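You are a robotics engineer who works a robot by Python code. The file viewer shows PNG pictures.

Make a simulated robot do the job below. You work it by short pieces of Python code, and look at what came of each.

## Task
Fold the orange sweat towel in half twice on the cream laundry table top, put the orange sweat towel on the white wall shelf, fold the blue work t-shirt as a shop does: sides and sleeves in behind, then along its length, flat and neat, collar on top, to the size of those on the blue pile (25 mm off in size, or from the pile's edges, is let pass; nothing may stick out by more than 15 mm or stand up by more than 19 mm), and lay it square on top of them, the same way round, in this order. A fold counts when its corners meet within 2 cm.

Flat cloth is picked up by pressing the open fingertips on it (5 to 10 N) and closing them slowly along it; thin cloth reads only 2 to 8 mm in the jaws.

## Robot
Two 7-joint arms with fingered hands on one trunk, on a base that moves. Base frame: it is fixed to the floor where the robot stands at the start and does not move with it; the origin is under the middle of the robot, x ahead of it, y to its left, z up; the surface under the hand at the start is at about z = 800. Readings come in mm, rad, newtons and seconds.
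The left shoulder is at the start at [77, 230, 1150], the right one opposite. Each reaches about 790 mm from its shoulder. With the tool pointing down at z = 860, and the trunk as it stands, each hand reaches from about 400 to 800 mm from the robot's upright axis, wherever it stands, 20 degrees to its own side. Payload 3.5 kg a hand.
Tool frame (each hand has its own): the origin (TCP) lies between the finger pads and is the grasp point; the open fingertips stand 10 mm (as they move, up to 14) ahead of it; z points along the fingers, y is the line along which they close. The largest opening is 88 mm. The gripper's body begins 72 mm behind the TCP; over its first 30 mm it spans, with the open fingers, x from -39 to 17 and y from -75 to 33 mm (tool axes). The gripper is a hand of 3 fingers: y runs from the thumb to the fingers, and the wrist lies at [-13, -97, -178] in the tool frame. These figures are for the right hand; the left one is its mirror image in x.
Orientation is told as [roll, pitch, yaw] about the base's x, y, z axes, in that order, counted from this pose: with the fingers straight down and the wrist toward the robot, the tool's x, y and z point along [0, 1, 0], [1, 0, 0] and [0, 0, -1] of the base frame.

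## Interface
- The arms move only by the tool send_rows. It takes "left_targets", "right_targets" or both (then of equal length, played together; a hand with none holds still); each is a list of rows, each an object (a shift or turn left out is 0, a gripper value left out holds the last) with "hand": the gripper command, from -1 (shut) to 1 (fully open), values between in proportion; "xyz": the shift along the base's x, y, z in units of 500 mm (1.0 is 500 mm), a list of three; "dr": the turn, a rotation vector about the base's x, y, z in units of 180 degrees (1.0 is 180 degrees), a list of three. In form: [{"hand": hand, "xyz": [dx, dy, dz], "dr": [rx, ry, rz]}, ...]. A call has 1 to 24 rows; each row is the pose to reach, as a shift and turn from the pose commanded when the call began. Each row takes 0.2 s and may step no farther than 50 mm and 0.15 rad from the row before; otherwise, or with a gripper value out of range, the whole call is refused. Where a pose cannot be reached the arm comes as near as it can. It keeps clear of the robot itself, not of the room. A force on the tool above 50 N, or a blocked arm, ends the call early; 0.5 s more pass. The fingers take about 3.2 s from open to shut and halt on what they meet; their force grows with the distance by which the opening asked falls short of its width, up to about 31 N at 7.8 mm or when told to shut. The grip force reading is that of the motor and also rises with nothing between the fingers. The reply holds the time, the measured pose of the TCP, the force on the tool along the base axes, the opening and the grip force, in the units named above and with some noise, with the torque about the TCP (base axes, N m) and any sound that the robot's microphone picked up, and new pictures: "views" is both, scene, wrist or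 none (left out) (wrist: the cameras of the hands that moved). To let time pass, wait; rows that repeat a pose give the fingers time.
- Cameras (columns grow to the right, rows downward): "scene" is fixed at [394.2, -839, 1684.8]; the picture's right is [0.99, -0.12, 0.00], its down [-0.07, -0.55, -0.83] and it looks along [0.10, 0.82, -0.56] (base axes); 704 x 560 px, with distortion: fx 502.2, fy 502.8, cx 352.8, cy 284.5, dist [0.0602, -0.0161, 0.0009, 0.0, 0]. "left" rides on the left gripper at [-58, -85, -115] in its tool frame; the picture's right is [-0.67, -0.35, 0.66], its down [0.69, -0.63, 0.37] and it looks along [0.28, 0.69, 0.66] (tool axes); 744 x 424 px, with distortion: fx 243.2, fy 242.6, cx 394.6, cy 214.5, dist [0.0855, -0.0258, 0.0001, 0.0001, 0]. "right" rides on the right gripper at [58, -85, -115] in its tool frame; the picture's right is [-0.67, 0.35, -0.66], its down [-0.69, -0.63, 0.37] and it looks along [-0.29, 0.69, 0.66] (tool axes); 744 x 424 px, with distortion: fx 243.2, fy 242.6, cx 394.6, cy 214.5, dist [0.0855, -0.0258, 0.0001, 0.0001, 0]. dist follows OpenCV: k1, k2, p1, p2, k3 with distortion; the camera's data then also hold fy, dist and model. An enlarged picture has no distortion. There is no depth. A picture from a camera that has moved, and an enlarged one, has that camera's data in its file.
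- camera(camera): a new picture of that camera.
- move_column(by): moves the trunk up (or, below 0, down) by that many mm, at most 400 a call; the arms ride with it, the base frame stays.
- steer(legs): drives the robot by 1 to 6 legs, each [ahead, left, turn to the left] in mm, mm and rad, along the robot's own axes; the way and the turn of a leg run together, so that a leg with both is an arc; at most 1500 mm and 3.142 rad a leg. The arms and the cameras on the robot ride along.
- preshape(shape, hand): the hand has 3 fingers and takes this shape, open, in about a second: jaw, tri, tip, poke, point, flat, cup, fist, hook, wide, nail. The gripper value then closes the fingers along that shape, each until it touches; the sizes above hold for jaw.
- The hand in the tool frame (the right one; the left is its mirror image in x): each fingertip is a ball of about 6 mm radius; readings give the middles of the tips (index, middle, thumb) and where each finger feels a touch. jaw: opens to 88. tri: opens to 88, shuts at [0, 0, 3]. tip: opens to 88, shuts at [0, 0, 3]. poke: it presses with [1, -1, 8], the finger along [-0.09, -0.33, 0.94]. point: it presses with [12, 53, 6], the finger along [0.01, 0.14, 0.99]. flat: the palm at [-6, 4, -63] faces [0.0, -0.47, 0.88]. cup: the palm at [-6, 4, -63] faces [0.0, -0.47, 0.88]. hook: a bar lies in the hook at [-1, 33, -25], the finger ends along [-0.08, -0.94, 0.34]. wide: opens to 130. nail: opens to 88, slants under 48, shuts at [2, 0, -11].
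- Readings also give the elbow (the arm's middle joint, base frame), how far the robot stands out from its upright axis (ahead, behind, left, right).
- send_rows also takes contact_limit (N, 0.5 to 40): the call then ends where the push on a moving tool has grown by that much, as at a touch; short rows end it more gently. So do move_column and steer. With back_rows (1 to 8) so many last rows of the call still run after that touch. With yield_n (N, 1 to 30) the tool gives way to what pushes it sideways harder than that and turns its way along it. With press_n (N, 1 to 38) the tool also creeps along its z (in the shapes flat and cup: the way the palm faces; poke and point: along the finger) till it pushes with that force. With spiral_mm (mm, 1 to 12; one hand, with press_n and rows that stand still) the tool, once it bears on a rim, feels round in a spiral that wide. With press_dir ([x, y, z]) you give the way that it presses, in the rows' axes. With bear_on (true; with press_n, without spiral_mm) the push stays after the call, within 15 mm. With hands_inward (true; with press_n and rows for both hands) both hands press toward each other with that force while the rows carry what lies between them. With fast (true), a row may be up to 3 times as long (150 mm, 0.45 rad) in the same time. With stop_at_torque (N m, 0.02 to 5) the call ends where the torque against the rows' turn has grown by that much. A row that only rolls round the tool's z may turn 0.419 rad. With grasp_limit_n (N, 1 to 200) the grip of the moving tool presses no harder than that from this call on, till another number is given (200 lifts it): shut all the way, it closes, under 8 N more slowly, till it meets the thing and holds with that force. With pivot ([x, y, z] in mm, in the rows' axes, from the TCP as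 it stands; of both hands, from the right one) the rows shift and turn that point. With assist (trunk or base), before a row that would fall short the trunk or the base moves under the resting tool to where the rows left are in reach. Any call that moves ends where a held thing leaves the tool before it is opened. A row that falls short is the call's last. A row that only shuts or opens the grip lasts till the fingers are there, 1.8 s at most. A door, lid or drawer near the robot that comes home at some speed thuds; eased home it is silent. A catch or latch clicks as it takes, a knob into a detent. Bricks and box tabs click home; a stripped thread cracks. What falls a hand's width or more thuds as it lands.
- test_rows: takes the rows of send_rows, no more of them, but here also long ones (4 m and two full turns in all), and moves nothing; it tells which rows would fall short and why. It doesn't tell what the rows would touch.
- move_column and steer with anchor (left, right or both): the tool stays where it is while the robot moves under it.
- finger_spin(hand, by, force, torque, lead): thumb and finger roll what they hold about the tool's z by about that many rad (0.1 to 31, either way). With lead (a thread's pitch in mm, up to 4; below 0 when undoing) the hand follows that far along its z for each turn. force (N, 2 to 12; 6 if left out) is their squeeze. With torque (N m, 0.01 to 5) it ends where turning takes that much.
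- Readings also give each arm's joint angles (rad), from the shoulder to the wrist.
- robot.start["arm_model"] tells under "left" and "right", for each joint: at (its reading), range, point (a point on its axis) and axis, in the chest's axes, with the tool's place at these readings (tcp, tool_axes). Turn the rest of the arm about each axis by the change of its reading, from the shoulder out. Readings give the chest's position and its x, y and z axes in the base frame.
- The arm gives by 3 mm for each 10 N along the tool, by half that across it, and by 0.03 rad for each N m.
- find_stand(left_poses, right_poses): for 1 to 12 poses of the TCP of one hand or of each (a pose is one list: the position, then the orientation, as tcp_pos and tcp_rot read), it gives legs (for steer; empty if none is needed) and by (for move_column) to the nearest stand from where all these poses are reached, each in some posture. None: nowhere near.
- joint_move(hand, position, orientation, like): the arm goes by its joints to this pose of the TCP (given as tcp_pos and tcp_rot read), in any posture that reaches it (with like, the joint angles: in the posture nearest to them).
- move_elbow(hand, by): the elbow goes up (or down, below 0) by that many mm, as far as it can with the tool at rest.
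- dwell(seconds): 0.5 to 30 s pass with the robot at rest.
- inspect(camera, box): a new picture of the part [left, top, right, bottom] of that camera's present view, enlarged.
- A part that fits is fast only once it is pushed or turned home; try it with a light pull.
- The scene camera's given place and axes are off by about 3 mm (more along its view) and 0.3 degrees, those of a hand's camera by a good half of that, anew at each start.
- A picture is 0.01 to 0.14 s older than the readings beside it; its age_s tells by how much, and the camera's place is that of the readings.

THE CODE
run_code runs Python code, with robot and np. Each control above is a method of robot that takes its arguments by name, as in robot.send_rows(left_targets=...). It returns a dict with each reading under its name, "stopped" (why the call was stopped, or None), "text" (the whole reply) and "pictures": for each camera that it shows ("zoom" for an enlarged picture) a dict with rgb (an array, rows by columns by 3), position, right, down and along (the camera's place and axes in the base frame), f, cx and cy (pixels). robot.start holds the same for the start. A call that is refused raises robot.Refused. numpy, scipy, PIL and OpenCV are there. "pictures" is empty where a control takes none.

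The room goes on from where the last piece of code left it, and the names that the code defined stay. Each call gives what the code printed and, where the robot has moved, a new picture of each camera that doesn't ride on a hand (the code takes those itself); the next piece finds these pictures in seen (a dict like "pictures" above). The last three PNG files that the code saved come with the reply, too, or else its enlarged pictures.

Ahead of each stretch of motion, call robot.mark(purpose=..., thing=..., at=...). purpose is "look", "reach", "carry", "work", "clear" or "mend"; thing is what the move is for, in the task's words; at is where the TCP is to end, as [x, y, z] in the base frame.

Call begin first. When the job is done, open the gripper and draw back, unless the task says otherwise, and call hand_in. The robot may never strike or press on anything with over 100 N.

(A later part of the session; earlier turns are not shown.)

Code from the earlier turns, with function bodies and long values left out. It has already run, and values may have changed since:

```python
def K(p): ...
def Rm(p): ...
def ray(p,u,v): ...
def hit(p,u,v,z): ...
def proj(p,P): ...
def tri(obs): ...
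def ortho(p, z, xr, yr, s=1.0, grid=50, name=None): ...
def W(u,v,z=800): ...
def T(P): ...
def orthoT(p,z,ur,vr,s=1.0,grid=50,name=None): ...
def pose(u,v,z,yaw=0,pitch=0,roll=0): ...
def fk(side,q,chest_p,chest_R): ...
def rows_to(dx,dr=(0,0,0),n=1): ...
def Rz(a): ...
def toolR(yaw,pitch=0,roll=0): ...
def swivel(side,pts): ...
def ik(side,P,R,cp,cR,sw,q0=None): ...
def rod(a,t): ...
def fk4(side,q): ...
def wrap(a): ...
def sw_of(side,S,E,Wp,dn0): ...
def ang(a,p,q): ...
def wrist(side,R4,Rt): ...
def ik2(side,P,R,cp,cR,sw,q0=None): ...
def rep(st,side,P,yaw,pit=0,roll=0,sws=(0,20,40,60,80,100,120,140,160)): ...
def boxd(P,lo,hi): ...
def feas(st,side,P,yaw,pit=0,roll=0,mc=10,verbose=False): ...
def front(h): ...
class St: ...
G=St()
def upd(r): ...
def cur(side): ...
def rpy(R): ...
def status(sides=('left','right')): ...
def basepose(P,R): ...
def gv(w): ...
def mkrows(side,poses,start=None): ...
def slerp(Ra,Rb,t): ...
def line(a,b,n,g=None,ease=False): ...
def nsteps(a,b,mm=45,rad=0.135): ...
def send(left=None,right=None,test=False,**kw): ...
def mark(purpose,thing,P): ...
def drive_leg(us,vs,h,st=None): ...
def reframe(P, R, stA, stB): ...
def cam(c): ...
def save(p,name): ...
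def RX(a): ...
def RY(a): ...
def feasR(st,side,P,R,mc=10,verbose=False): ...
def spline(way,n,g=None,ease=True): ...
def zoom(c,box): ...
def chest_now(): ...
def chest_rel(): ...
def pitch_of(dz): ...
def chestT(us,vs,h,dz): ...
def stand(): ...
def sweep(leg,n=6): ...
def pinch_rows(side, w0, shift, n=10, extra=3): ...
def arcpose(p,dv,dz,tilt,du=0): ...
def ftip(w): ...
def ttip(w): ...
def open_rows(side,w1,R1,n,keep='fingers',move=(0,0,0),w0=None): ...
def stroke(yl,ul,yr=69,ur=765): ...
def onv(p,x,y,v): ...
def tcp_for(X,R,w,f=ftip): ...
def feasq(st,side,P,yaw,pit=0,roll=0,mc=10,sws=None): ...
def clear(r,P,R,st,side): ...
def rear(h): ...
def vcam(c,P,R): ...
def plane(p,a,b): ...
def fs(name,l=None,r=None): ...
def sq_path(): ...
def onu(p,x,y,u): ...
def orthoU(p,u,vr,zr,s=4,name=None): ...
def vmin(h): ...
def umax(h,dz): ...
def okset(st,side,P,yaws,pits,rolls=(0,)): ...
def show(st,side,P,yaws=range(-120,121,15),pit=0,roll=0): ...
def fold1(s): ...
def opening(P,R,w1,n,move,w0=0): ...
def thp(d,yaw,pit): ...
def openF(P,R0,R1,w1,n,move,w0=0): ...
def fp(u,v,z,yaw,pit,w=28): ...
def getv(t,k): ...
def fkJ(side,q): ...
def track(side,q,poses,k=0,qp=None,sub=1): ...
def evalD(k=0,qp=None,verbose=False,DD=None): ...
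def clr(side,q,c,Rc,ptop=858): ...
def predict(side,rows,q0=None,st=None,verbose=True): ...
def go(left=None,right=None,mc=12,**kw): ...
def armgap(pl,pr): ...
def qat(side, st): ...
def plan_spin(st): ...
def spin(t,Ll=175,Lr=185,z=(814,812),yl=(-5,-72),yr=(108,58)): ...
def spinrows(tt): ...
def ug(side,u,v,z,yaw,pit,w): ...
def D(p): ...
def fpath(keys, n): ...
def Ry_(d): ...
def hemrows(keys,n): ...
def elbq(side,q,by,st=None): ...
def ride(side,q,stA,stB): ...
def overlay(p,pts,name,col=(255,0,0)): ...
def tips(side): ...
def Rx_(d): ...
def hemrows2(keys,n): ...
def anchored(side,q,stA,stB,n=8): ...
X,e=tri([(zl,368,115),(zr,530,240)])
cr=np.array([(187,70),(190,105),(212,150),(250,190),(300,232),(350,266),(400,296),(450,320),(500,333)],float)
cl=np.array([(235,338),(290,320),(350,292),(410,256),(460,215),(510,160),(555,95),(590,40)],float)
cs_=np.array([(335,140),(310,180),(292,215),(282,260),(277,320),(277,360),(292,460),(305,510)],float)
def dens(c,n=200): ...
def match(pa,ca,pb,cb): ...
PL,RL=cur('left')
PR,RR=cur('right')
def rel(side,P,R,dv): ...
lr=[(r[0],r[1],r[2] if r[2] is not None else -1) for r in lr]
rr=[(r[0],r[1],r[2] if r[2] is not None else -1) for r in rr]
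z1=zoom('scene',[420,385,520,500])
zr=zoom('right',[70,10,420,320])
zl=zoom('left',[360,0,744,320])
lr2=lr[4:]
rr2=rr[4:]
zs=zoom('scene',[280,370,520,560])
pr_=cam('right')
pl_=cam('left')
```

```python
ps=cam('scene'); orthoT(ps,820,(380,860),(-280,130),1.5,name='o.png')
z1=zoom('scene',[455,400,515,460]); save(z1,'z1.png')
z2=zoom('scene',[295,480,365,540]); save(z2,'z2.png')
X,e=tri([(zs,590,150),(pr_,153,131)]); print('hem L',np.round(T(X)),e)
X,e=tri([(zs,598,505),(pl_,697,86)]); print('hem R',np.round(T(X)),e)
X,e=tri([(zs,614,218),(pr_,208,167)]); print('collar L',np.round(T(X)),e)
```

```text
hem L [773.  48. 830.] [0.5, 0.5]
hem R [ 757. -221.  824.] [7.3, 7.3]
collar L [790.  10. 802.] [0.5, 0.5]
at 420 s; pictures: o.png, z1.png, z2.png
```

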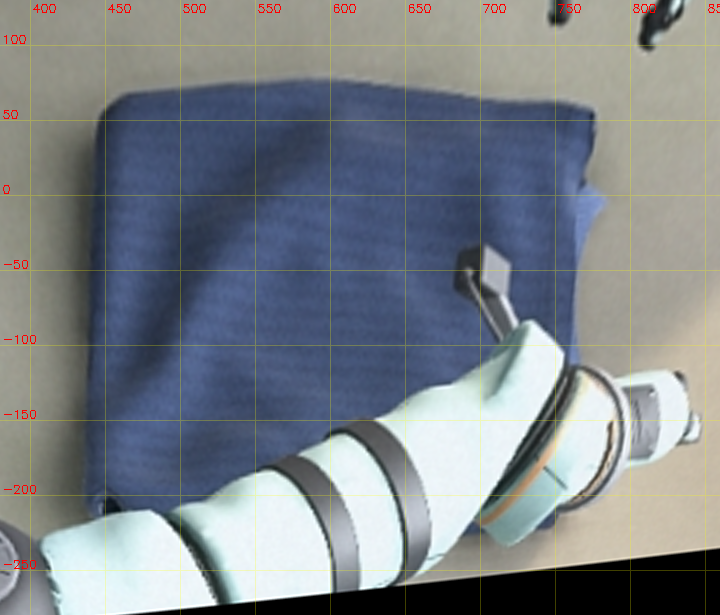

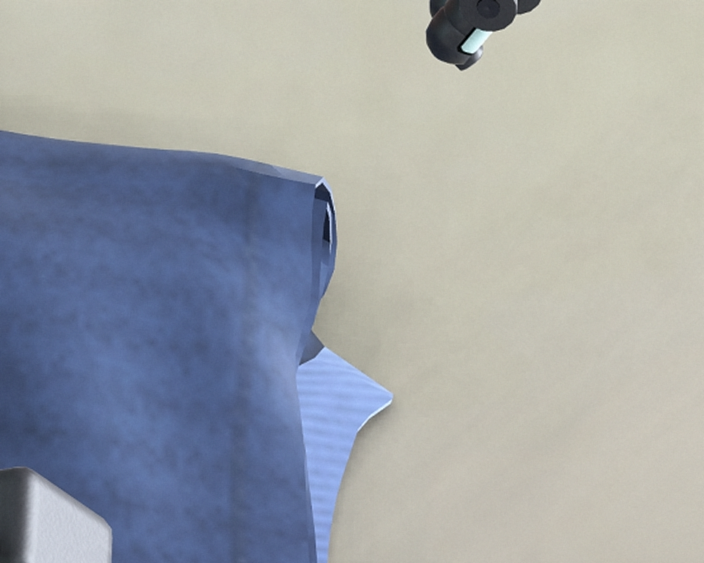

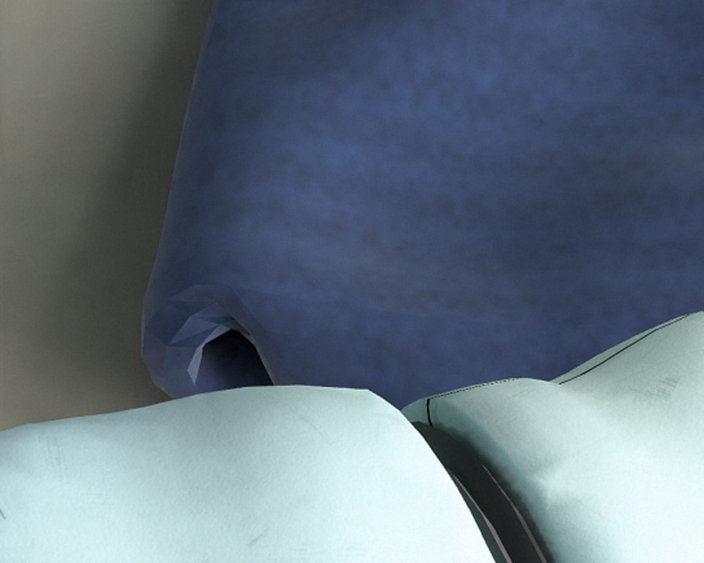

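```python
def turn(c0,c1,a0,da,r,yl,yr,z,n,w=44,pit=-1.5,ts=None):
    L=[];R=[]
    for t in (ts if ts is not None else [0.6*x+0.4*(3*x*x-2*x**3) for x in np.arange(1,n+1)/n]):
        c=np.array(c0,float)*(1-t)+np.array(c1,float)*t; a=np.radians(a0+da*t); d=r*np.array([np.cos(a),np.sin(a)])
        L.append((np.r_[c+d,z[0]],toolR(yl+da*t,pit),gv(w))); R.append((np.r_[c-d,z[1]],toolR(yr+da*t,pit),gv(w)))
    return L,R
def plan_turn(c0,c1,a0,da,r,yl,yr,qL=None,qR=None,st=None,A=None,hi=880,verbose=True,pit=-1.5):
    S=turn(c0,c1,a0,da,r,yl,yr,(832,832),1,ts=[0],pit=pit); res=[]
    Tn=turn(c0,c1,a0,da,r,yl,yr,(822,822),14,pit=pit)
    for k,(s,q) in enumerate((('left',qL),('right',qR))):
        a=cur(s) if A is None else A[k]; b=S[k][0]
        way=[a[:2],(0.5*(a[0]+b[0])*np.array([1,1,0])+np.array([0,0,hi+5]),slerp(a[1],b[1],0.5)),(b[0]+np.array([0,0,hi-832-15]),slerp(a[1],b[1],0.93)),b[:2]]
        rows=spline(way,14,gv(44)); p=predict(s,rows+Tn[k],q,st,verbose); p['app']=rows; p['turn']=Tn[k]; res.append(p)
    if verbose: print('  gap',round(armgap(*res)))
    return res
c0=(612,-79); c1=(585,-79)
for a0,da,yl,yr in[(45,90,-75,-10),(45,90,-60,0),(135,-90,10,75),(135,-90,0,60)]:
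    print(a0,da,yl,yr); res=plan_turn(c0,c1,a0,da,120,yl,yr)
```

```text
45 90 -75 -10
 pred left {'table': -24, 'pile': 554, 'shelf': 125, 'wall': 232, 'jm': 0.31} j 2 E [211. 121. 823.] q [ 0.32 -0.09 -0.51  2.18  0.31 -2.3   1.45] step 0.17
 pred right {'table': 125, 'pile': 239, 'shelf': 455, 'wall': 647, 'jm': -0.04} j 3 E [ 461. -320. 1198.] q [ 2.    0.51 -2.61  1.2   0.46  0.78  1.  ] step 0.25
  gap 223
45 90 -60 0
 pred left {'table': -26, 'pile': 528, 'shelf': 125, 'wall': 240, 'jm': 0.2} j 2 E [207.  88. 830.] q [ 0.32 -0.21 -0.51  2.09  0.15 -2.39  1.65] step 0.17
 pred right {'table': 125, 'pile': 237, 'shelf': 471, 'wall': 664, 'jm': -0.09} j 3 E [ 464. -309. 1184.] q [ 1.97  0.45 -2.65  1.07  0.36  0.99  0.87] step 0.28
  gap 205
135 -90 10 75
 pred left {'table': -31, 'pile': 560, 'shelf': 108, 'wall': 158, 'jm': 0.29} j 6 E [412. 246. 969.] q [ 1.05  0.5  -0.56  1.21  1.78 -1.53 -0.4 ] step 0.21
 pred right {'table': 125, 'pile': 163, 'shelf': 450, 'wall': 638, 'jm': 0.23} j 7 E [ 423. -434. 1036.] q [ 1.28  0.76 -1.42  2.24  1.33 -2.22  2.77] step 0.37
  gap 248
135 -90 0 60
 pred left {'table': -31, 'pile': 577, 'shelf': 109, 'wall': 157, 'jm': 0.3} j 4 E [421. 230. 976.] q [ 1.1   0.46 -0.54  1.08  1.89 -1.66 -0.57] step 0.21
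 pred right {'table': 125, 'pile': 184, 'shelf': 426, 'wall': 612, 'jm': -0.19} j 7 E [ 446. -400. 1069.] q [ 1.45  0.68 -1.55  2.17  1.6  -2.32  3.19] step 0.34
  gap 219
at 420 s; pictures: none, as the robot has not moved
```

```python
def hop(a,b,hi,n,g):
    way=[a[:2],(np.r_[a[0][:2]*0.9+b[0][:2]*0.1,max(hi-12,a[0][2])],slerp(a[1],b[1],0.08)),(np.r_[0.5*(a[0]+b[0])[:2],max(hi,a[0][2])],slerp(a[1],b[1],0.5)),(np.r_[a[0][:2]*0.07+b[0][:2]*0.93,hi-12],slerp(a[1],b[1],0.94)),b[:2]]
    return spline(way,n,g)
def seq_side(s,q,A,strokes,st,n=7):
    k=0 if s=='left' else 1; rows=[]; a=A
    for (c0,c1,a0,da,r,y) in strokes:
        S=turn(c0,c1,a0,da,r,y,y,(830,830),1,ts=[0])[k][0]; Tn=turn(c0,c1,a0,da,r,y,y,(822,822),n)[k]
        rows+=hop(a,S,875,n+1,0)+Tn; a=Tn[-1]
    return predict(s,rows,q,st,False)
s0=stand(); import itertools,time
t0=time.time(); out={}
for s in('left','right'):
    q0=np.array(G.last[s+'_joint angles']); A=cur(s)
    for eb in((0,60,110,160) if s=='left' else (0,-60,-110,50)):
        q=elbq(s,q0,eb,s0)
        for a0,da in((45,90),(135,-90)):
            for ym in((-60,-45,-30,-15) if s=='left' else (15,30,45,60)):
                y=ym-da/2
                p=seq_side(s,q,A,[((612,-79),(590,-79),a0,da,120,y),((590,-79),(568,-79),a0,da,120,y)],s0)
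                print(s,eb,da,ym,{k:int(p[k]) for k in('table','shelf')},'jm',round(p['jm'],2),p['j'],'step',round(p['step'],2),'*' if min(p['table'],p['shelf'])>15 and p['jm']>0.1 else '')
print(time.time()-t0)
```

```text
Traceback (most recent call last):
  File "code229", line 20, in <module>
    print(s,eb,da,ym,{k:int(p[k]) for k in('table','shelf')},'jm',round(p['jm'],2),p['j'],'step',round(p['step'],2),'*' if min(p['table'],p['shelf'])>15 and p['jm']>0.1 else '')
                                                                                   ~^^^^^
KeyError: 'j'
at 420 s; pictures: none, as the robot has not moved
```

```python
t0=time.time()
for s in('left','right'):
    q0=np.array(G.last[s+'_joint angles']); A=cur(s)
    for eb in((0,60,110,160) if s=='left' else (0,-60,-110,50)):
        q=elbq(s,q0,eb,s0)
        for a0,da in((45,90),(135,-90)):
            for ym in((-60,-45,-30,-15) if s=='left' else (15,30,45,60)):
                y=ym-da/2
                p=seq_side(s,q,A,[((612,-79),(590,-79),a0,da,120,y),((590,-79),(568,-79),a0,da,120,y)],s0)
                print(s,eb,da,ym,{k:int(p[k]) for k in('table','shelf')},'jm',round(p['jm'],2),min(p['cs'],key=lambda x:x['jm'])['j'],'step',round(p['step'],2),'*' if min(p['table'],p['shelf'])>15 and p['jm']>0.1 else '')
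print(time.time()-t0)
```

```text
left 0 90 -60 {'table': -34, 'shelf': 118} jm 0.22 4 step 0.46 
left 0 90 -45 {'table': -34, 'shelf': 123} jm 0.24 4 step 0.35 
left 0 90 -30 {'table': -32, 'shelf': 126} jm 0.26 2 step 0.36 
left 0 90 -15 {'table': -33, 'shelf': 128} jm 0.16 2 step 0.35 
left 0 -90 -60 {'table': -29, 'shelf': 64} jm 0.25 4 step 0.5 
left 0 -90 -45 {'table': -33, 'shelf': 37} jm 0.26 4 step 0.54 
left 0 -90 -30 {'table': -34, 'shelf': 35} jm 0.28 6 step 0.52 
left 0 -90 -15 {'table': -31, 'shelf': 44} jm -0.32 7 step 0.73 
left 60 90 -60 {'table': 14, 'shelf': 66} jm 0.19 4 step 0.51 
left 60 90 -45 {'table': 1, 'shelf': 65} jm 0.22 4 step 0.53 
left 60 90 -30 {'table': -28, 'shelf': 65} jm 0.1 6 step 0.51 
left 60 90 -15 {'table': -34, 'shelf': 64} jm -1.59 6 step 0.58 
left 60 -90 -60 {'table': 86, 'shelf': -55} jm 0.11 5 step 1.48 
left 60 -90 -45 {'table': 90, 'shelf': -66} jm 0.25 4 step 0.83 
left 60 -90 -30 {'table': 97, 'shelf': -51} jm 0.14 7 step 0.95 
left 60 -90 -15 {'table': 87, 'shelf': -27} jm -0.19 7 step 0.54 
left 110 90 -60 {'table': 90, 'shelf': 17} jm 0.18 4 step 0.68 *
left 110 90 -45 {'table': 88, 'shelf': 21} jm 0.2 4 step 0.64 *
left 110 90 -30 {'table': 52, 'shelf': 20} jm 0.21 7 step 0.62 *
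left 110 90 -15 {'table': -14, 'shelf': 18} jm -0.57 6 step 0.62 
left 110 -90 -60 {'table': 122, 'shelf': -54} jm 0.19 5 step 1.29 
left 110 -90 -45 {'table': 122, 'shelf': -59} jm -0.45 3 step 0.97 
left 110 -90 -30 {'table': 122, 'shelf': -49} jm -0.6 5 step 0.79 
left 110 -90 -15 {'table': 122, 'shelf': -39} jm -0.17 7 step 0.87 
left 160 90 -60 {'table': 122, 'shelf': -57} jm 0.17 4 step 0.98 
left 160 90 -45 {'table': 122, 'shelf': -54} jm 0.2 4 step 0.83 
left 160 90 -30 {'table': 122, 'shelf': -41} jm 0.07 7 step 0.8 
left 160 90 -15 {'table': 122, 'shelf': -37} jm -0.33 7 step 0.7 
left 160 -90 -60 {'table': 122, 'shelf': -68} jm -0.19 3 step 0.7 
left 160 -90 -45 {'table': 122, 'shelf': -61} jm -0.1 3 step 0.57 
left 160 -90 -30 {'table': 122, 'shelf': -45} jm -0.04 3 step 0.49 
left 160 -90 -15 {'table': 122, 'shelf': -32} jm -0.17 7 step 0.45 
right 0 90 15 {'table': 122, 'shelf': 424} jm -0.15 7 step 0.5 
right 0 90 30 {'table': 122, 'shelf': 448} jm -0.03 3 step 0.47 
right 0 90 45 {'table': 122, 'shelf': 473} jm -0.1 3 step 0.56 
right 0 90 60 {'table': 122, 'shelf': 497} jm -0.21 3 step 0.66 
right 0 -90 15 {'table': 122, 'shelf': 426} jm -0.28 7 step 0.67 
right 0 -90 30 {'table': 122, 'shelf': 451} jm 0.14 7 step 0.77 *
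right 0 -90 45 {'table': 122, 'shelf': 476} jm 0.18 4 step 0.83 *
right 0 -90 60 {'table': 122, 'shelf': 501} jm 0.16 4 step 0.92 *
right -60 90 15 {'table': 122, 'shelf': 424} jm -0.14 7 step 0.67 
right -60 90 30 {'table': 122, 'shelf': 448} jm -0.05 3 step 0.9 
right -60 90 45 {'table': 122, 'shelf': 473} jm -0.09 3 step 0.96 
right -60 90 60 {'table': 122, 'shelf': 497} jm -0.12 3 step 0.9 
right -60 -90 15 {'table': -23, 'shelf': 426} jm -0.21 6 step 0.65 
right -60 -90 30 {'table': 23, 'shelf': 451} jm 0.23 6 step 0.57 *
right -60 -90 45 {'table': 63, 'shelf': 476} jm 0.19 4 step 0.61 *
right -60 -90 60 {'table': 63, 'shelf': 501} jm 0.17 4 step 0.58 *
right -110 90 15 {'table': 40, 'shelf': 424} jm -0.15 7 step 0.56 
right -110 90 30 {'table': 62, 'shelf': 448} jm 0.23 7 step 0.77 *
right -110 90 45 {'table': 58, 'shelf': 473} jm 0.23 4 step 0.91 *
right -110 90 60 {'table': 56, 'shelf': 497} jm 0.22 4 step 0.83 *
right -110 -90 15 {'table': -30, 'shelf': 426} jm -0.15 6 step 0.46 
right -110 -90 30 {'table': -24, 'shelf': 451} jm 0.21 6 step 0.48 
right -110 -90 45 {'table': -13, 'shelf': 476} jm 0.2 4 step 0.48 
right -110 -90 60 {'table': -7, 'shelf': 501} jm 0.18 4 step 0.5 
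right 50 90 15 {'table': 122, 'shelf': 299} jm -1.09 3 step 0.44 
right 50 90 30 {'table': 122, 'shelf': 301} jm -1.05 3 step 0.41 
right 50 90 45 {'table': 122, 'shelf': 315} jm -0.88 3 step 0.36 
right 50 90 60 {'table': 122, 'shelf': 368} jm -0.59 3 step 0.4 
right 50 -90 15 {'table': 122, 'shelf': 417} jm -1.2 5 step 0.83 
right 50 -90 30 {'table': 122, 'shelf': 451} jm 0.11 7 step 1.02 *
right 50 -90 45 {'table': 122, 'shelf': 476} jm 0.02 7 step 2.15 
right 50 -90 60 {'table': 122, 'shelf': 465} jm -0.23 3 step 1.5 
3.1639480590820312
at 420 s; pictures: none, as the robot has not moved
```

```python
mark('reach','blue work t-shirt',(697,6,832))
r=upd(robot.move_elbow(hand='left',by=95)); print(r['stopped'])
r=upd(robot.move_elbow(hand='right',by=-100)); print(r['stopped'])
status(('left','right')); s0=stand()
for s,yms in(('left',(-55,-45,-38)),('right',(30,38,45))):
    for ym in yms:
        y=ym-45; p=seq_side(s,np.array(G.last[s+'_joint angles']),cur(s),[((612,-79),(590,-79),45,90,120,y),((590,-79),(568,-79),45,90,120,y)],s0,12)
        print(s,ym,{k:int(p[k]) for k in('table','shelf')},'jm',round(p['jm'],2),min(p['cs'],key=lambda x:x['jm'])['j'],'step',round(p['step'],2))
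```

```text
None
None
t 422.6 stopped None stand [ 77.9 -69.3  -0.5  -2. ]
  left [771.9  46.4 890.3] rpy [-18.5   1.2  -9.7] F [0.6 1.2 0.7] w 41.4 gf 0.1 el [ 440.  277. 1065.] q [ 1.35  0.73 -1.01  1.13  1.55 -1.04  0.87]
  right [ 763.6 -205.9  890.3] rpy [26.7  1.2  9.7] F [ 2.2 -2.5  0. ] w 43.5 gf 0.0 el [ 419. -422. 1015.] q [ 1.16  0.66 -0.62  1.13  1.53 -1.18  0.76]
left -55 {'table': 35, 'shelf': 35} jm 0.19 4 step 0.34
left -45 {'table': 17, 'shelf': 35} jm 0.21 4 step 0.34
left -38 {'table': 0, 'shelf': 34} jm 0.23 4 step 0.34
right 30 {'table': 87, 'shelf': 448} jm 0.23 7 step 0.49
right 38 {'table': 82, 'shelf': 461} jm 0.23 4 step 0.49
right 45 {'table': 80, 'shelf': 473} jm 0.22 4 step 0.53
at 423 s; pictures: scene
```

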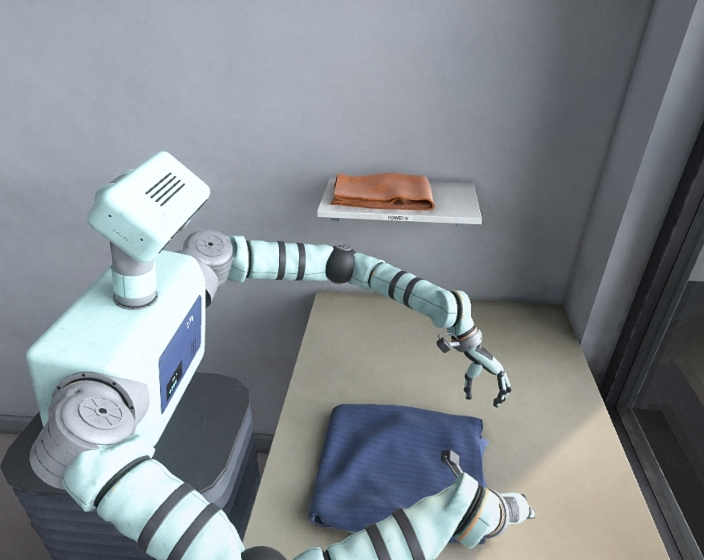

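```python
ST1=((612,-79),(592,-79),45,90,126)
S=turn(*ST1,-100,-7,(836,836),1,ts=[0])
def appr(a,b,hi,n,g):
    way=[a[:2],(np.r_[0.5*(a[0]+b[0])[:2],max(hi,0.5*(a[0][2]+hi))],slerp(a[1],b[1],0.5)),(np.r_[a[0][:2]*0.05+b[0][:2]*0.95,hi-14],slerp(a[1],b[1],0.95)),b[:2]]
    return spline(way,n,g)
lr=appr(cur('left'),S[0][0],880,16,gv(44)); rr=appr(cur('right'),S[1][0],880,16,gv(44))
go(left=lr,right=rr,mc=14)
zs=zoom('scene',[280,370,520,560]); save(zs,'zs.png')
pr_=cam('right'); save(pr_,'r.png'); pl_=cam('left'); save(pl_,'l.png')
```

```text
pred left {'table': 139, 'pile': 625, 'shelf': 31, 'wall': 192, 'jm': 0.61} j 4 E [ 456.  194. 1038.] q [ 1.36  0.43 -0.78  0.64  2.21 -1.69 -0.91] step 0.14
 pred right {'table': 87, 'pile': 126, 'shelf': 463, 'wall': 656, 'jm': 0.27} j 4 E [ 387. -452.  980.] q [ 1.02  0.75 -1.08  2.23  1.19 -2.2   2.32] step 0.12
every row is in reach
t 426.7 stopped None stand [ 77.9 -69.3  -0.5  -2. ]
  left [701.9   9.7 835.9] rpy [  0.1  -1.8 -99.9] F [0.3 0.5 1.8] w 41.4 gf 0.2 el [ 453.  190. 1037.] q [ 1.35  0.41 -0.73  0.62  2.18 -1.71 -0.91]
  right [ 523.4 -168.4  836. ] rpy [ 0.1 -1.6 -6.5] F [-0.3 -2.7 -0.3] w 43.5 gf 0.1 el [ 379. -451.  973.] q [ 0.98  0.74 -1.05  2.22  1.17 -2.2   2.28]
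at 427 s; pictures: scene, zs.png, r.png, l.png
```

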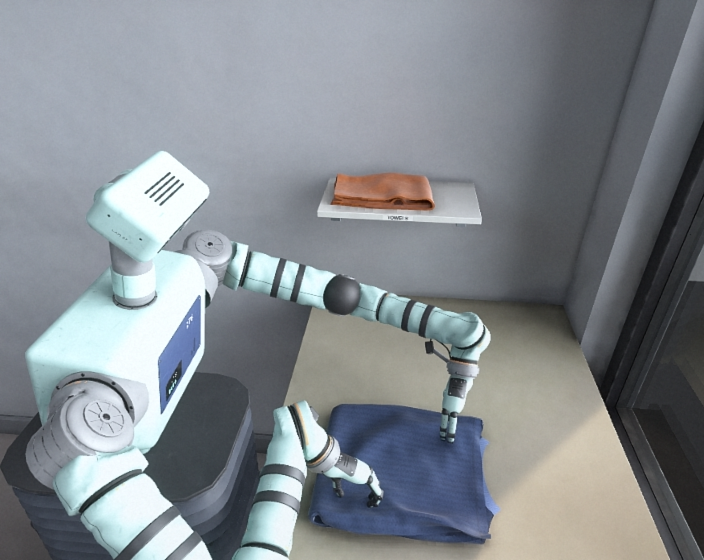

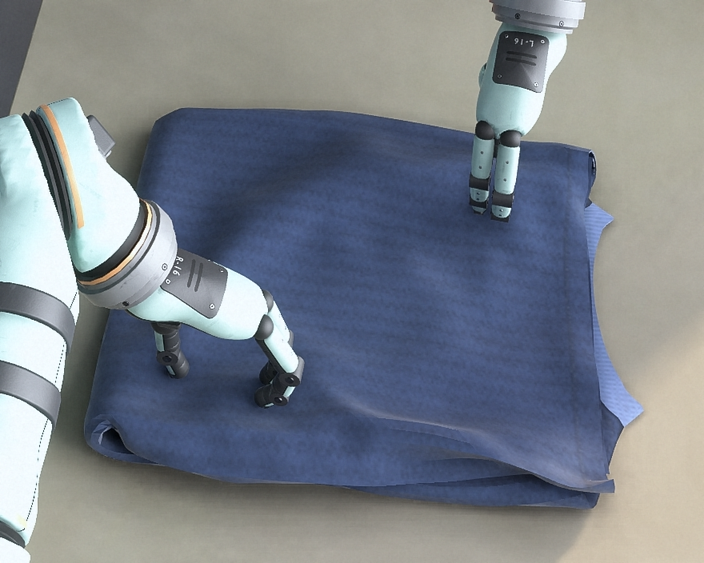

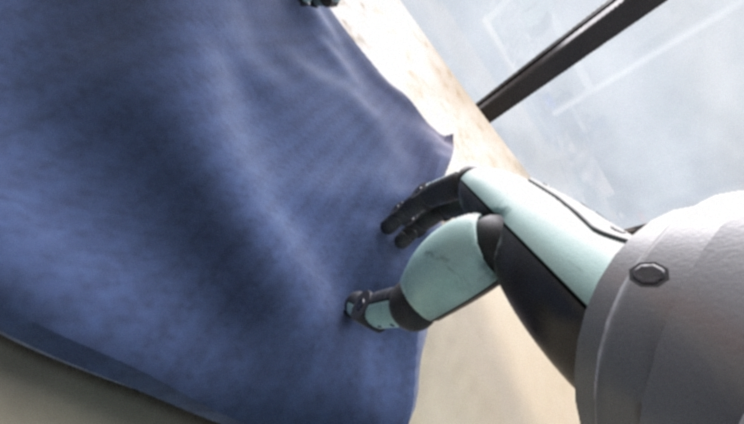

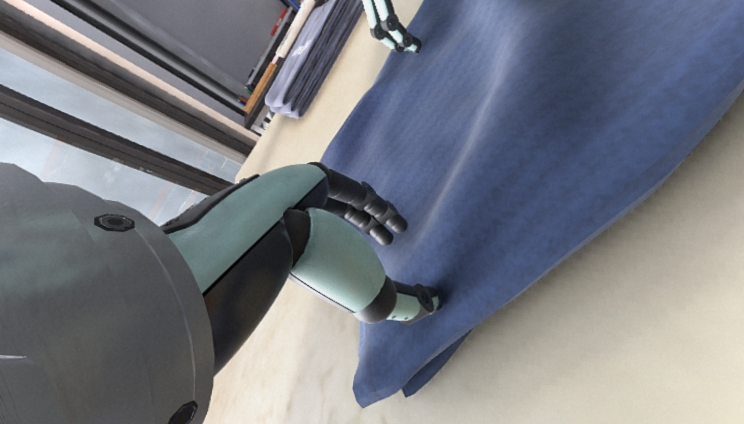

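```python
ts=[0.6*x+0.4*(3*x*x-2*x**3) for x in np.arange(1,17)/16]
L,R=turn(*ST1,-100,-7,(836,836),1,ts=ts)
S=turn(*ST1,-100,-7,(836,836),1,ts=[0])
lr=[S[0][0]]*8+L[:8]; rr=[S[1][0]]*8+R[:8]
mark('work','blue work t-shirt',L[-1][0])
go(left=lr,right=rr,mc=14,press_n=7,press_dir=[0,0,-1])
zs=zoom('scene',[270,360,530,560]); save(zs,'zs.png')
pr_=cam('right'); save(pr_,'r.png'); pl_=cam('left'); save(pl_,'l.png')
```

```text
pred left {'table': 106, 'pile': 624, 'shelf': 66, 'wall': 114, 'jm': 0.59} j 4 E [ 367.  356. 1001.] q [ 0.95  0.92 -0.82  1.83  1.49 -1.16  0.32] step 0.23
 pred right {'table': 79, 'pile': 112, 'shelf': 465, 'wall': 657, 'jm': 0.29} j 4 E [ 364. -514. 1033.] q [ 1.04  1.02 -1.    1.92  1.24 -1.08  0.79] step 0.24
every row is in reach
t 430.4 stopped None stand [ 77.8 -69.3  -0.5  -2. ]
  left [600.   47.9 819.3] rpy [ -0.1  -1.3 -55.2] F [ 0.2 -1.   1.8] w 43.5 gf 0.0 el [360. 353. 986.] q [ 0.9   0.88 -0.8   1.8   1.46 -1.15  0.28]
  right [ 601.5 -205.   819. ] rpy [-0.3 -1.3 37.6] F [-0.7 -2.6  2.9] w 42.9 gf 0.1 el [ 364. -511. 1034.] q [ 1.05  1.01 -1.07  1.9   1.18 -1.02  0.82]
at 431 s; pictures: scene, zs.png, r.png, l.png
```

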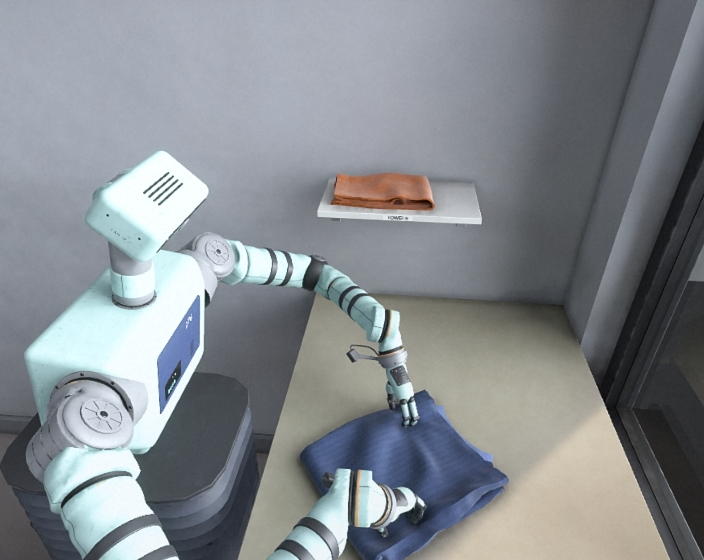

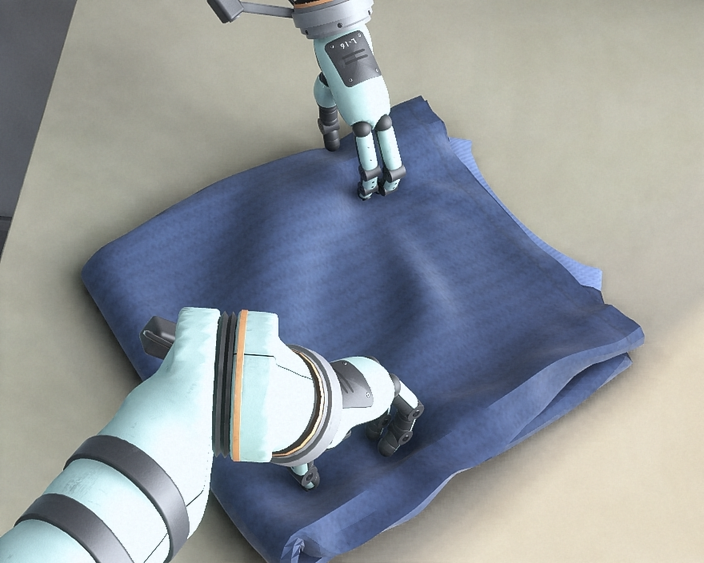

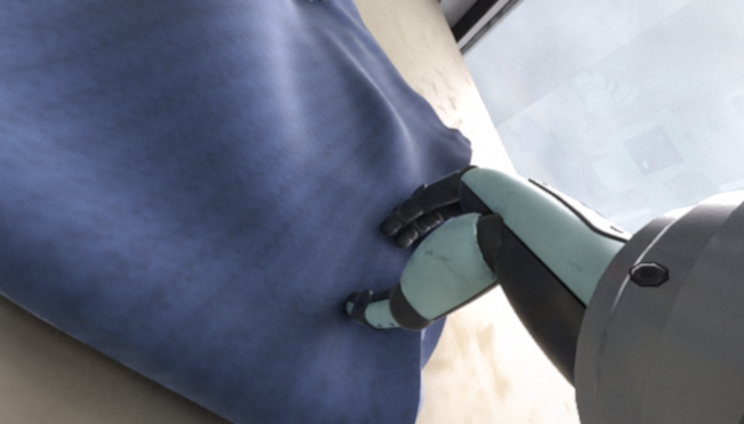

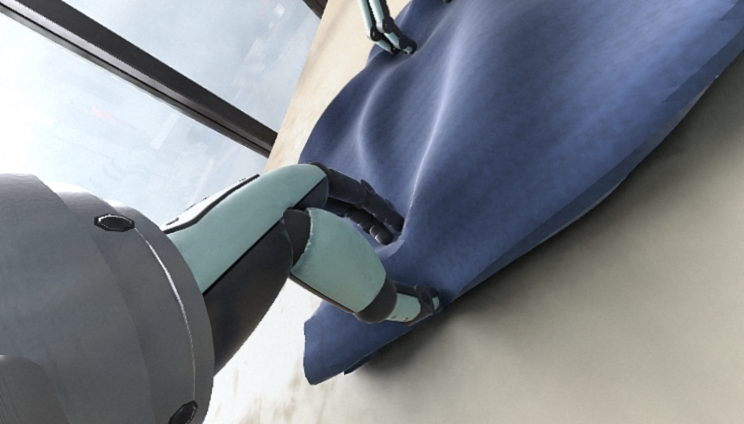

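```python
def hold(side,n,g=None):
    P,R=cur(side); return [(P,R,g)]*n
go(left=hold('left',6),right=hold('right',6),press_n=8,press_dir=[0,0,-1])
print(G.r['text'][:900])
zs=zoom('scene',[270,360,530,560]); save(zs,'zs.png')
```

```text
pred left {'table': 93, 'pile': 668, 'shelf': 81, 'wall': 117, 'jm': 0.71} j 4 E [360. 352. 987.] q [ 0.9   0.88 -0.8   1.8   1.46 -1.15  0.28] step 0.0
 pred right {'table': 121, 'pile': 132, 'shelf': 572, 'wall': 764, 'jm': 0.62} j 4 E [ 365. -511. 1033.] q [ 1.05  1.01 -1.07  1.9   1.18 -1.02  0.82] step 0.0
every row is in reach
t 432.7 stopped None stand [ 77.9 -69.3  -0.5  -2. ]
  left [599.8  48.  815.8] rpy [  0.   -1.7 -55.3] F [-0.2 -1.2  6.8] w 44.4 gf 0.0 el [358. 353. 984.] q [ 0.89  0.88 -0.8   1.79  1.45 -1.14  0.26]
  right [ 601.7 -204.4  817.9] rpy [-0.4 -1.5 37.7] F [-1.3 -2.9  7. ] w 43.8 gf 0.1 el [ 365. -510. 1032.] q [ 1.05  1.01 -1.07  1.89  1.18 -1.02  0.81]
time_s: 432.7
left_tcp_pos: [595.2, -88.2, 815.8]
left_tcp_rot: [0.0, -0.03, -1.192]
left_force: [-0.5, -1.1, 6.8]
left_mean force: [-0.24, -0.67, 4.41]
left_torque: [0.17, -0.16, 0.35]
left_grip_width: 44.4
left_gripper_force: 0.0
left_shape: jaw
left_fingertips: [[-4.4, 28.1, 4.0], [9.4, 28.0, 3.8], [0.3, -28.9, 2.6]]
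left_joint angles: [0.89, 0.878, -0.798, 1.792, 1.447, -1.138, 0.264]
left_elbow: [428.0, 263.0, 984.0]
right_tcp_pos: [540.3, -334.5, 817.9]
right_tcp_rot: [-0.007, -0.026, 0.431]
right_force: [-1.9, -2.5, 7.0]
right_mean force: [-1.76, -2.69, 6.91]
right_torque: [0.35, 0.12, 0.03]
right_grip_width: 43.8
right_gripper_force: 0.1
right_shape: jaw
right_fingertips: [[4.5, 27.7, 3.2], [-10.9, 28.3, 3.1], [-0.3, -29.2, 2.4]]
right_joint angles: [1.051, 1.009, -1.07, 1.892, 1.175, -1.016, 0.81]
right_elbow: [241.0, -579.0, 1032.0]
left joints allow a turn about the tool's z o
at 433 s; pictures: scene, zs.png
```

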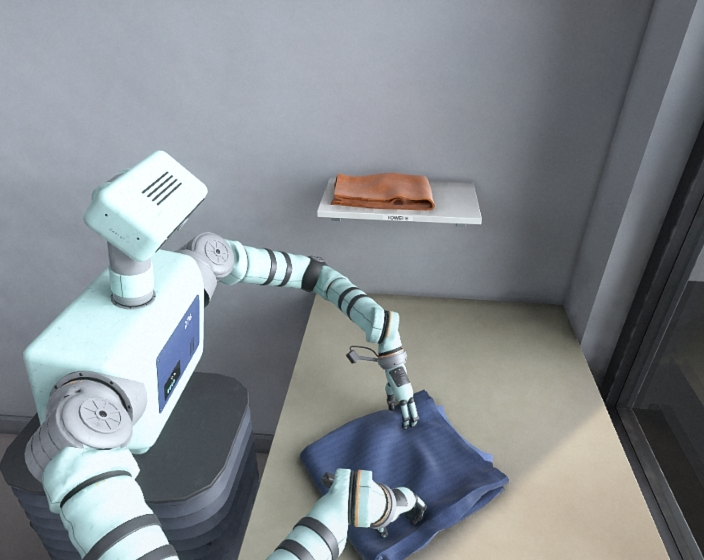

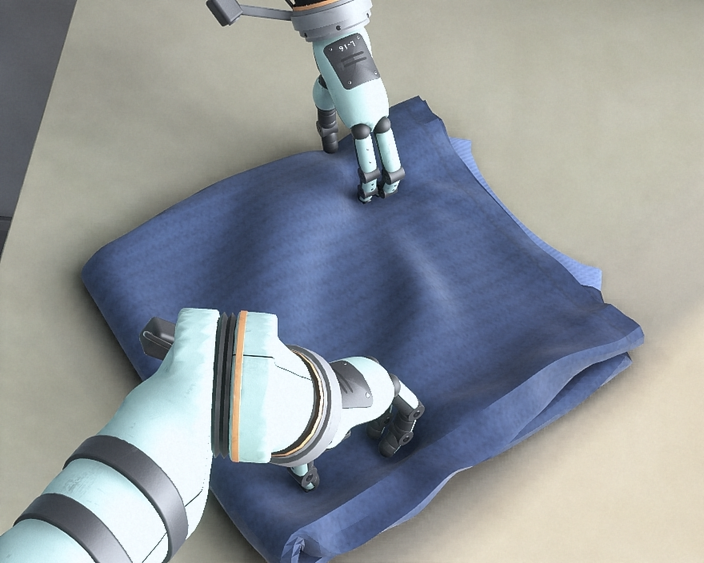

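```python
zl,zr_=cur('left')[0][2],cur('right')[0][2]
ts=[0.5+0.53*(0.7*x+0.3*(3*x*x-2*x**3)) for x in np.arange(1,11)/10]
L,R=turn((612,-79),(592,-79),45,90,128,-100,-7,(zl,zr_),1,ts=ts)
go(left=L,right=R,mc=14,press_n=9,press_dir=[0,0,-1])
zs=zoom('scene',[270,360,530,560]); save(zs,'zs.png')
pr_=cam('right'); save(pr_,'r.png'); pl_=cam('left'); save(pl_,'l.png')
```

```text
pred left {'table': 15, 'pile': 592, 'shelf': 86, 'wall': 109, 'jm': 0.25} j 4 E [331. 299. 908.] q [ 0.72  0.62 -0.89  2.26  0.94 -2.08  1.83] step 0.18
 pred right {'table': 121, 'pile': 137, 'shelf': 564, 'wall': 755, 'jm': 0.66} j 5 E [ 434. -394. 1032.] q [ 1.28  0.61 -1.01  0.97  2.2  -1.31 -0.74] step 0.21
every row is in reach
t 435.3 stopped None stand [ 77.9 -69.3  -0.5  -2. ]
  left [498.3   7.5 815.1] rpy [-0.1 -2.  -7. ] F [3.5 2.1 9.8] w 43.8 gf 0.1 el [325. 297. 900.] q [ 0.69  0.6  -0.87  2.26  0.91 -2.08  1.8 ]
  right [ 687.3 -166.2  818.1] rpy [ 0.2 -1.7 85.4] F [-2.8 -5.4  9.1] w 44.1 gf 0.1 el [ 434. -395. 1029.] q [ 1.27  0.61 -0.98  0.97  2.18 -1.33 -0.73]
at 436 s; pictures: scene, zs.png, r.png, l.png
```

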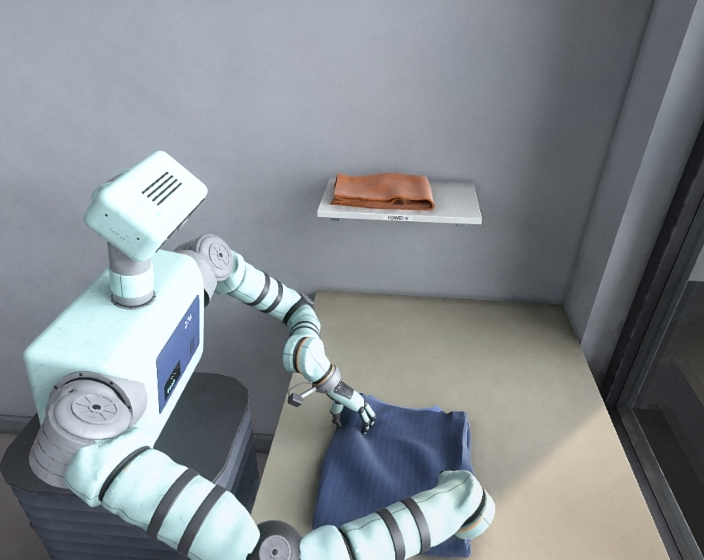

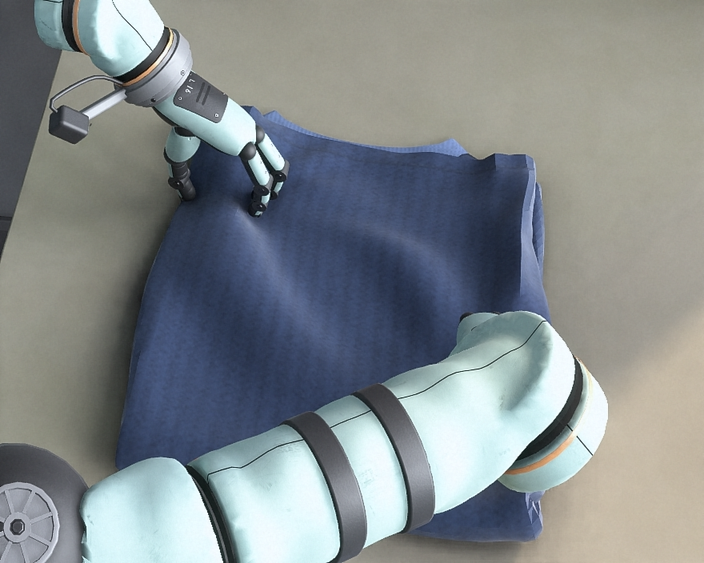

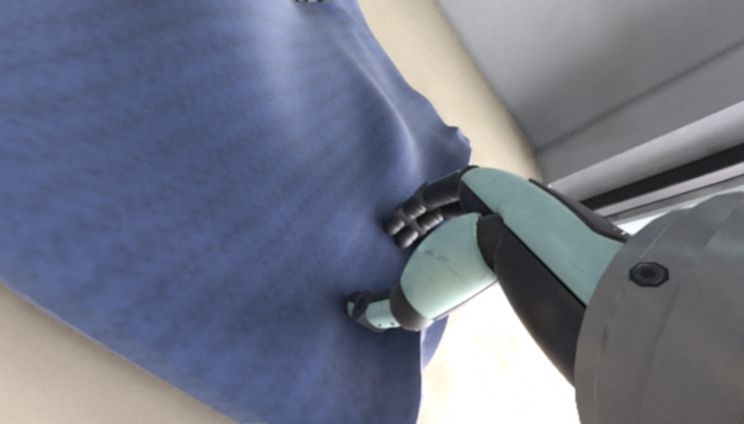

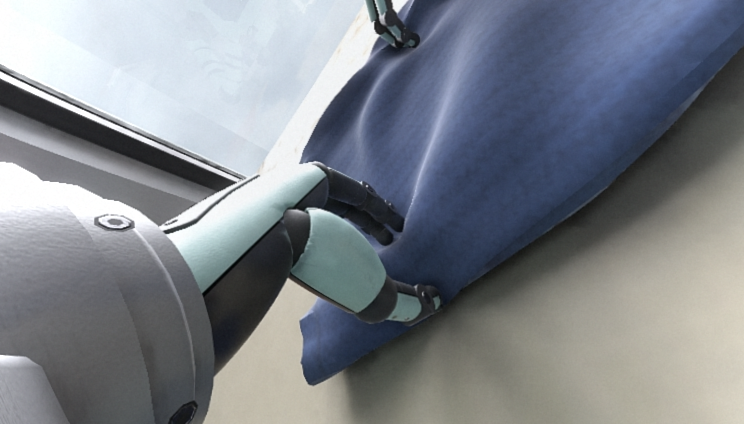

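```python
ps=cam('scene'); orthoT(ps,822,(380,800),(-300,140),1.4,name='o.png')
s0=stand()
for s,ebs,yms in(('left',(0,25,45),(-62,-52)),('right',(0,),(30,38,45))):
  for eb in ebs:
    for ym in yms:
        y=ym-47; p=seq_side(s,elbq(s,G.last[s+'_joint angles'],eb,s0),cur(s),[((596,-85),(580,-75),43,95,126,y)],s0,14)
        print(s,eb,ym,{k:int(p[k]) for k in('table','shelf')},'jm',round(p['jm'],2),min(p['cs'],key=lambda x:x['jm'])['j'],'step',round(p['step'],2),np.round(p['cs'][-1]['E']))
```

```text
left 0 -62 {'table': 1, 'shelf': 86} jm 0.2 4 step 0.36 [315. 303. 893.]
left 0 -52 {'table': -13, 'shelf': 88} jm 0.21 4 step 0.26 [309. 278. 876.]
left 25 -62 {'table': 27, 'shelf': 68} jm 0.19 4 step 0.36 [336. 317. 920.]
left 25 -52 {'table': 9, 'shelf': 70} jm 0.21 4 step 0.28 [333. 295. 903.]
left 45 -62 {'table': 50, 'shelf': 51} jm 0.19 4 step 0.36 [352. 326. 943.]
left 45 -52 {'table': 33, 'shelf': 53} jm 0.2 4 step 0.3 [352. 305. 927.]
right 0 30 {'table': 122, 'shelf': 452} jm 0.21 7 step 0.4 [ 437. -421. 1070.]
right 0 38 {'table': 122, 'shelf': 465} jm 0.22 4 step 0.42 [ 442. -408. 1066.]
right 0 45 {'table': 122, 'shelf': 477} jm 0.21 4 step 0.43 [ 446. -393. 1062.]
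at 436 s; pictures: o.png
```

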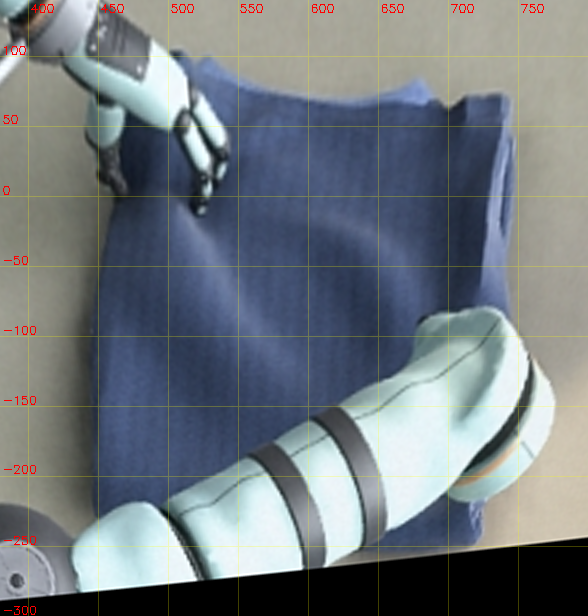

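```python
ST2=((601,-85),(586,-75),48,96,121); YL,YR=-106,-10
S=turn(*ST2,YL,YR,(826,826),1,ts=[0])
mark('reach','blue work t-shirt',S[0][0][0])
r=upd(robot.move_elbow(hand='left',by=45)); print(r['stopped'])
def hop2(a,b,hi,n,g):
    out=[]
    for i in range(1,n+1):
        t=i/n; s=np.clip((t-0.07)/0.86,0,1); s=0.55*s+0.45*(3*s*s-2*s**3)
        z=a[0][2]*(1-t)+b[0][2]*t; z+=(hi-z)*min(1,np.sin(np.pi*t)*1.7)
        out.append((np.r_[a[0][:2]*(1-s)+b[0][:2]*s,z],slerp(a[1],b[1],s),g))
    return out
lr=hop2(cur('left'),S[0][0],875,19,gv(44)); rr=hop2(cur('right'),S[1][0],875,19,gv(44))
print([int(r[0][2]) for r in lr])
go(left=lr,right=rr,mc=14)
zs=zoom('scene',[270,360,530,560]); save(zs,'zs.png')
pr_=cam('right'); save(pr_,'r.png'); pl_=cam('left'); save(pl_,'l.png')
```

```text
None
[832, 848, 863, 875, 875, 875, 875, 875, 875, 875, 875, 875, 875, 875, 875, 865, 852, 839, 826]
 pred left {'table': 60, 'pile': 595, 'shelf': 51, 'wall': 127, 'jm': 0.2} j 4 E [ 450.  192. 1032.] q [ 1.33  0.42 -0.8   0.67  2.24 -1.74 -0.95] step 0.24
 pred right {'table': 128, 'pile': 169, 'shelf': 464, 'wall': 657, 'jm': 0.26} j 4 E [ 412. -454. 1046.] q [ 1.27  0.84 -1.39  2.22  1.21 -2.02  2.51] step 0.28
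every row is in reach
t 440.8 stopped None stand [ 77.9 -69.3  -0.5  -2. ]
  left [682.5   4.3 822.8] rpy [  -0.2   -1.  -106.2] F [0.8 0.5 1.4] w 43.2 gf 0.0 el [ 449.  192. 1028.] q [ 1.32  0.41 -0.77  0.68  2.2  -1.75 -0.94]
  right [ 519.4 -174.5  822.1] rpy [ 0.4 -1.5 -9.9] F [-0.2 -2.9 -0.1] w 44.7 gf 0.0 el [ 405. -457. 1029.] q [ 1.2   0.82 -1.33  2.22  1.18 -2.05  2.49]
at 441 s; pictures: scene, zs.png, r.png, l.png
```

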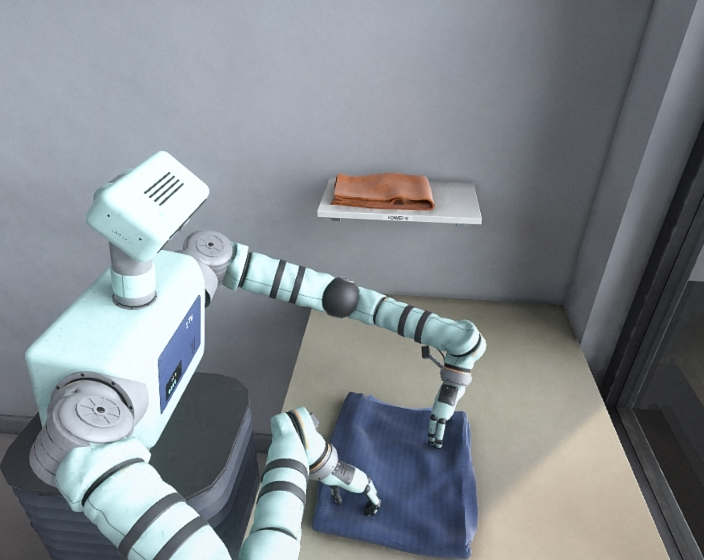

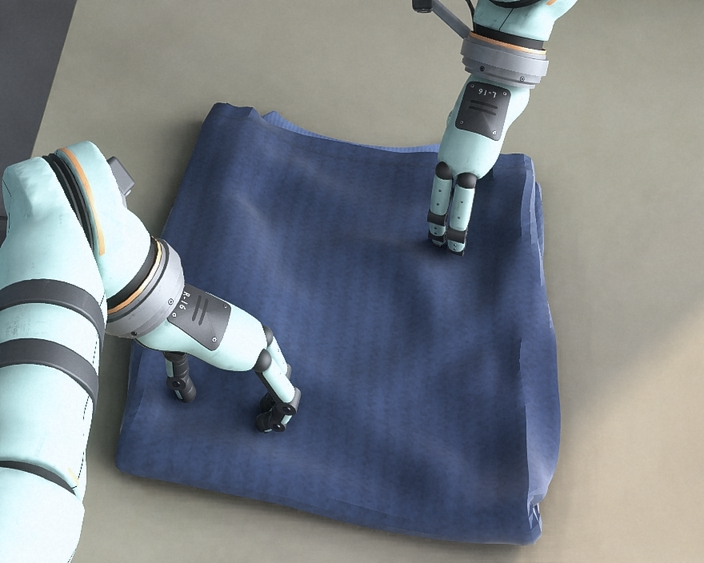

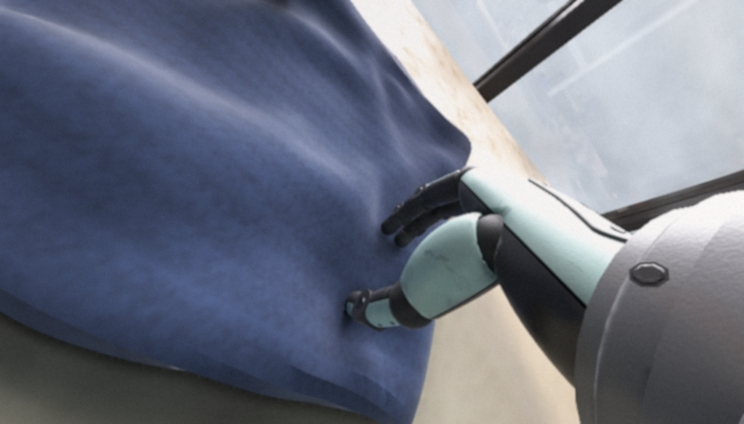

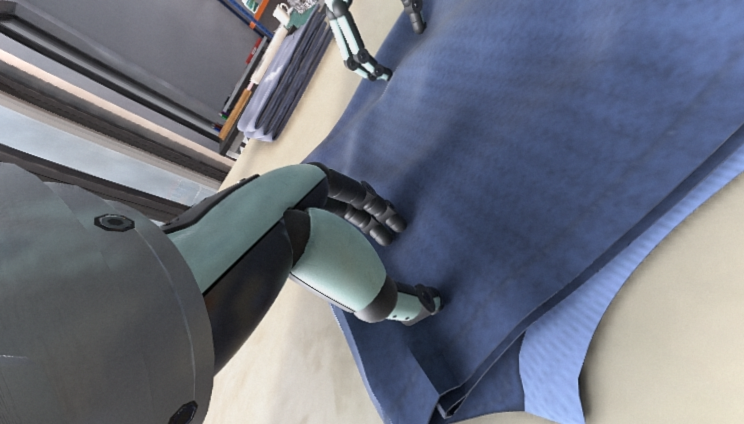

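```python
mark('work','blue work t-shirt',(487,-4,817))
go(left=hold('left',6),right=hold('right',6),press_n=8,press_dir=[0,0,-1])
fz=[G.last[s+'_force'][2] for s in('left','right')]; print(fz)
if min(fz)>5:
    zl,zr_=cur('left')[0][2],cur('right')[0][2]
    L,R=turn(*ST2,YL,YR,(zl,zr_),18)
    go(left=L,right=R,mc=14,press_n=9,press_dir=[0,0,-1])
zs=zoom('scene',[270,360,530,560]); save(zs,'zs.png')
pr_=cam('right'); save(pr_,'r.png'); pl_=cam('left'); save(pl_,'l.png')
```

```text
pred left {'table': 126, 'pile': 610, 'shelf': 105, 'wall': 279, 'jm': 0.64} j 4 E [ 451.  191. 1028.] q [ 1.32  0.41 -0.77  0.68  2.21 -1.76 -0.94] step 0.01
 pred right {'table': 124, 'pile': 154, 'shelf': 470, 'wall': 659, 'jm': 0.29} j 4 E [ 407. -457. 1028.] q [ 1.2   0.82 -1.33  2.22  1.18 -2.05  2.49] step 0.0
every row is in reach
t 442.9 stopped None stand [ 77.9 -69.3  -0.5  -2. ]
  left [682.2   3.9 817.5] rpy [  -0.1   -1.2 -106.1] F [1.3 0.3 6.3] w 44.1 gf 0.1 el [ 449.  188. 1026.] q [ 1.32  0.39 -0.76  0.65  2.2  -1.74 -0.96]
  right [ 519.2 -174.6  817.2] rpy [ 0.4 -1.5 -9.9] F [ 0.6 -3.2  8.9] w 43.5 gf 0.2 el [ 404. -456. 1025.] q [ 1.19  0.82 -1.34  2.21  1.16 -2.03  2.48]
[6.3, 8.9]
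 pred left {'table': 17, 'pile': 587, 'shelf': 76, 'wall': 106, 'jm': 0.23} j 4 E [337. 295. 911.] q [ 0.74  0.61 -0.92  2.28  0.95 -2.08  1.84] step 0.23
 pred right {'table': 120, 'pile': 150, 'shelf': 481, 'wall': 668, 'jm': 0.31} j 4 E [ 444. -388. 1056.] q [ 1.39  0.63 -1.25  0.98  2.35 -1.17 -0.8 ] step 0.31
every row is in reach
t 447.0 stopped None stand [ 77.8 -69.3  -0.5  -2. ]
  left [488.2  -2.9 817. ] rpy [  0.1  -1.4 -10.1] F [3.7 2.5 9.8] w 44.1 gf 0.1 el [327. 291. 900.] q [ 0.7   0.58 -0.88  2.28  0.93 -2.09  1.78]
  right [ 683.7 -146.8  817.5] rpy [ 0.  -1.  85.8] F [-1.1 -4.8  9.8] w 43.8 gf 0.1 el [ 443. -388. 1050.] q [ 1.36  0.62 -1.2   0.99  2.3  -1.2  -0.77]
at 448 s; pictures: scene, zs.png, r.png, l.png
```

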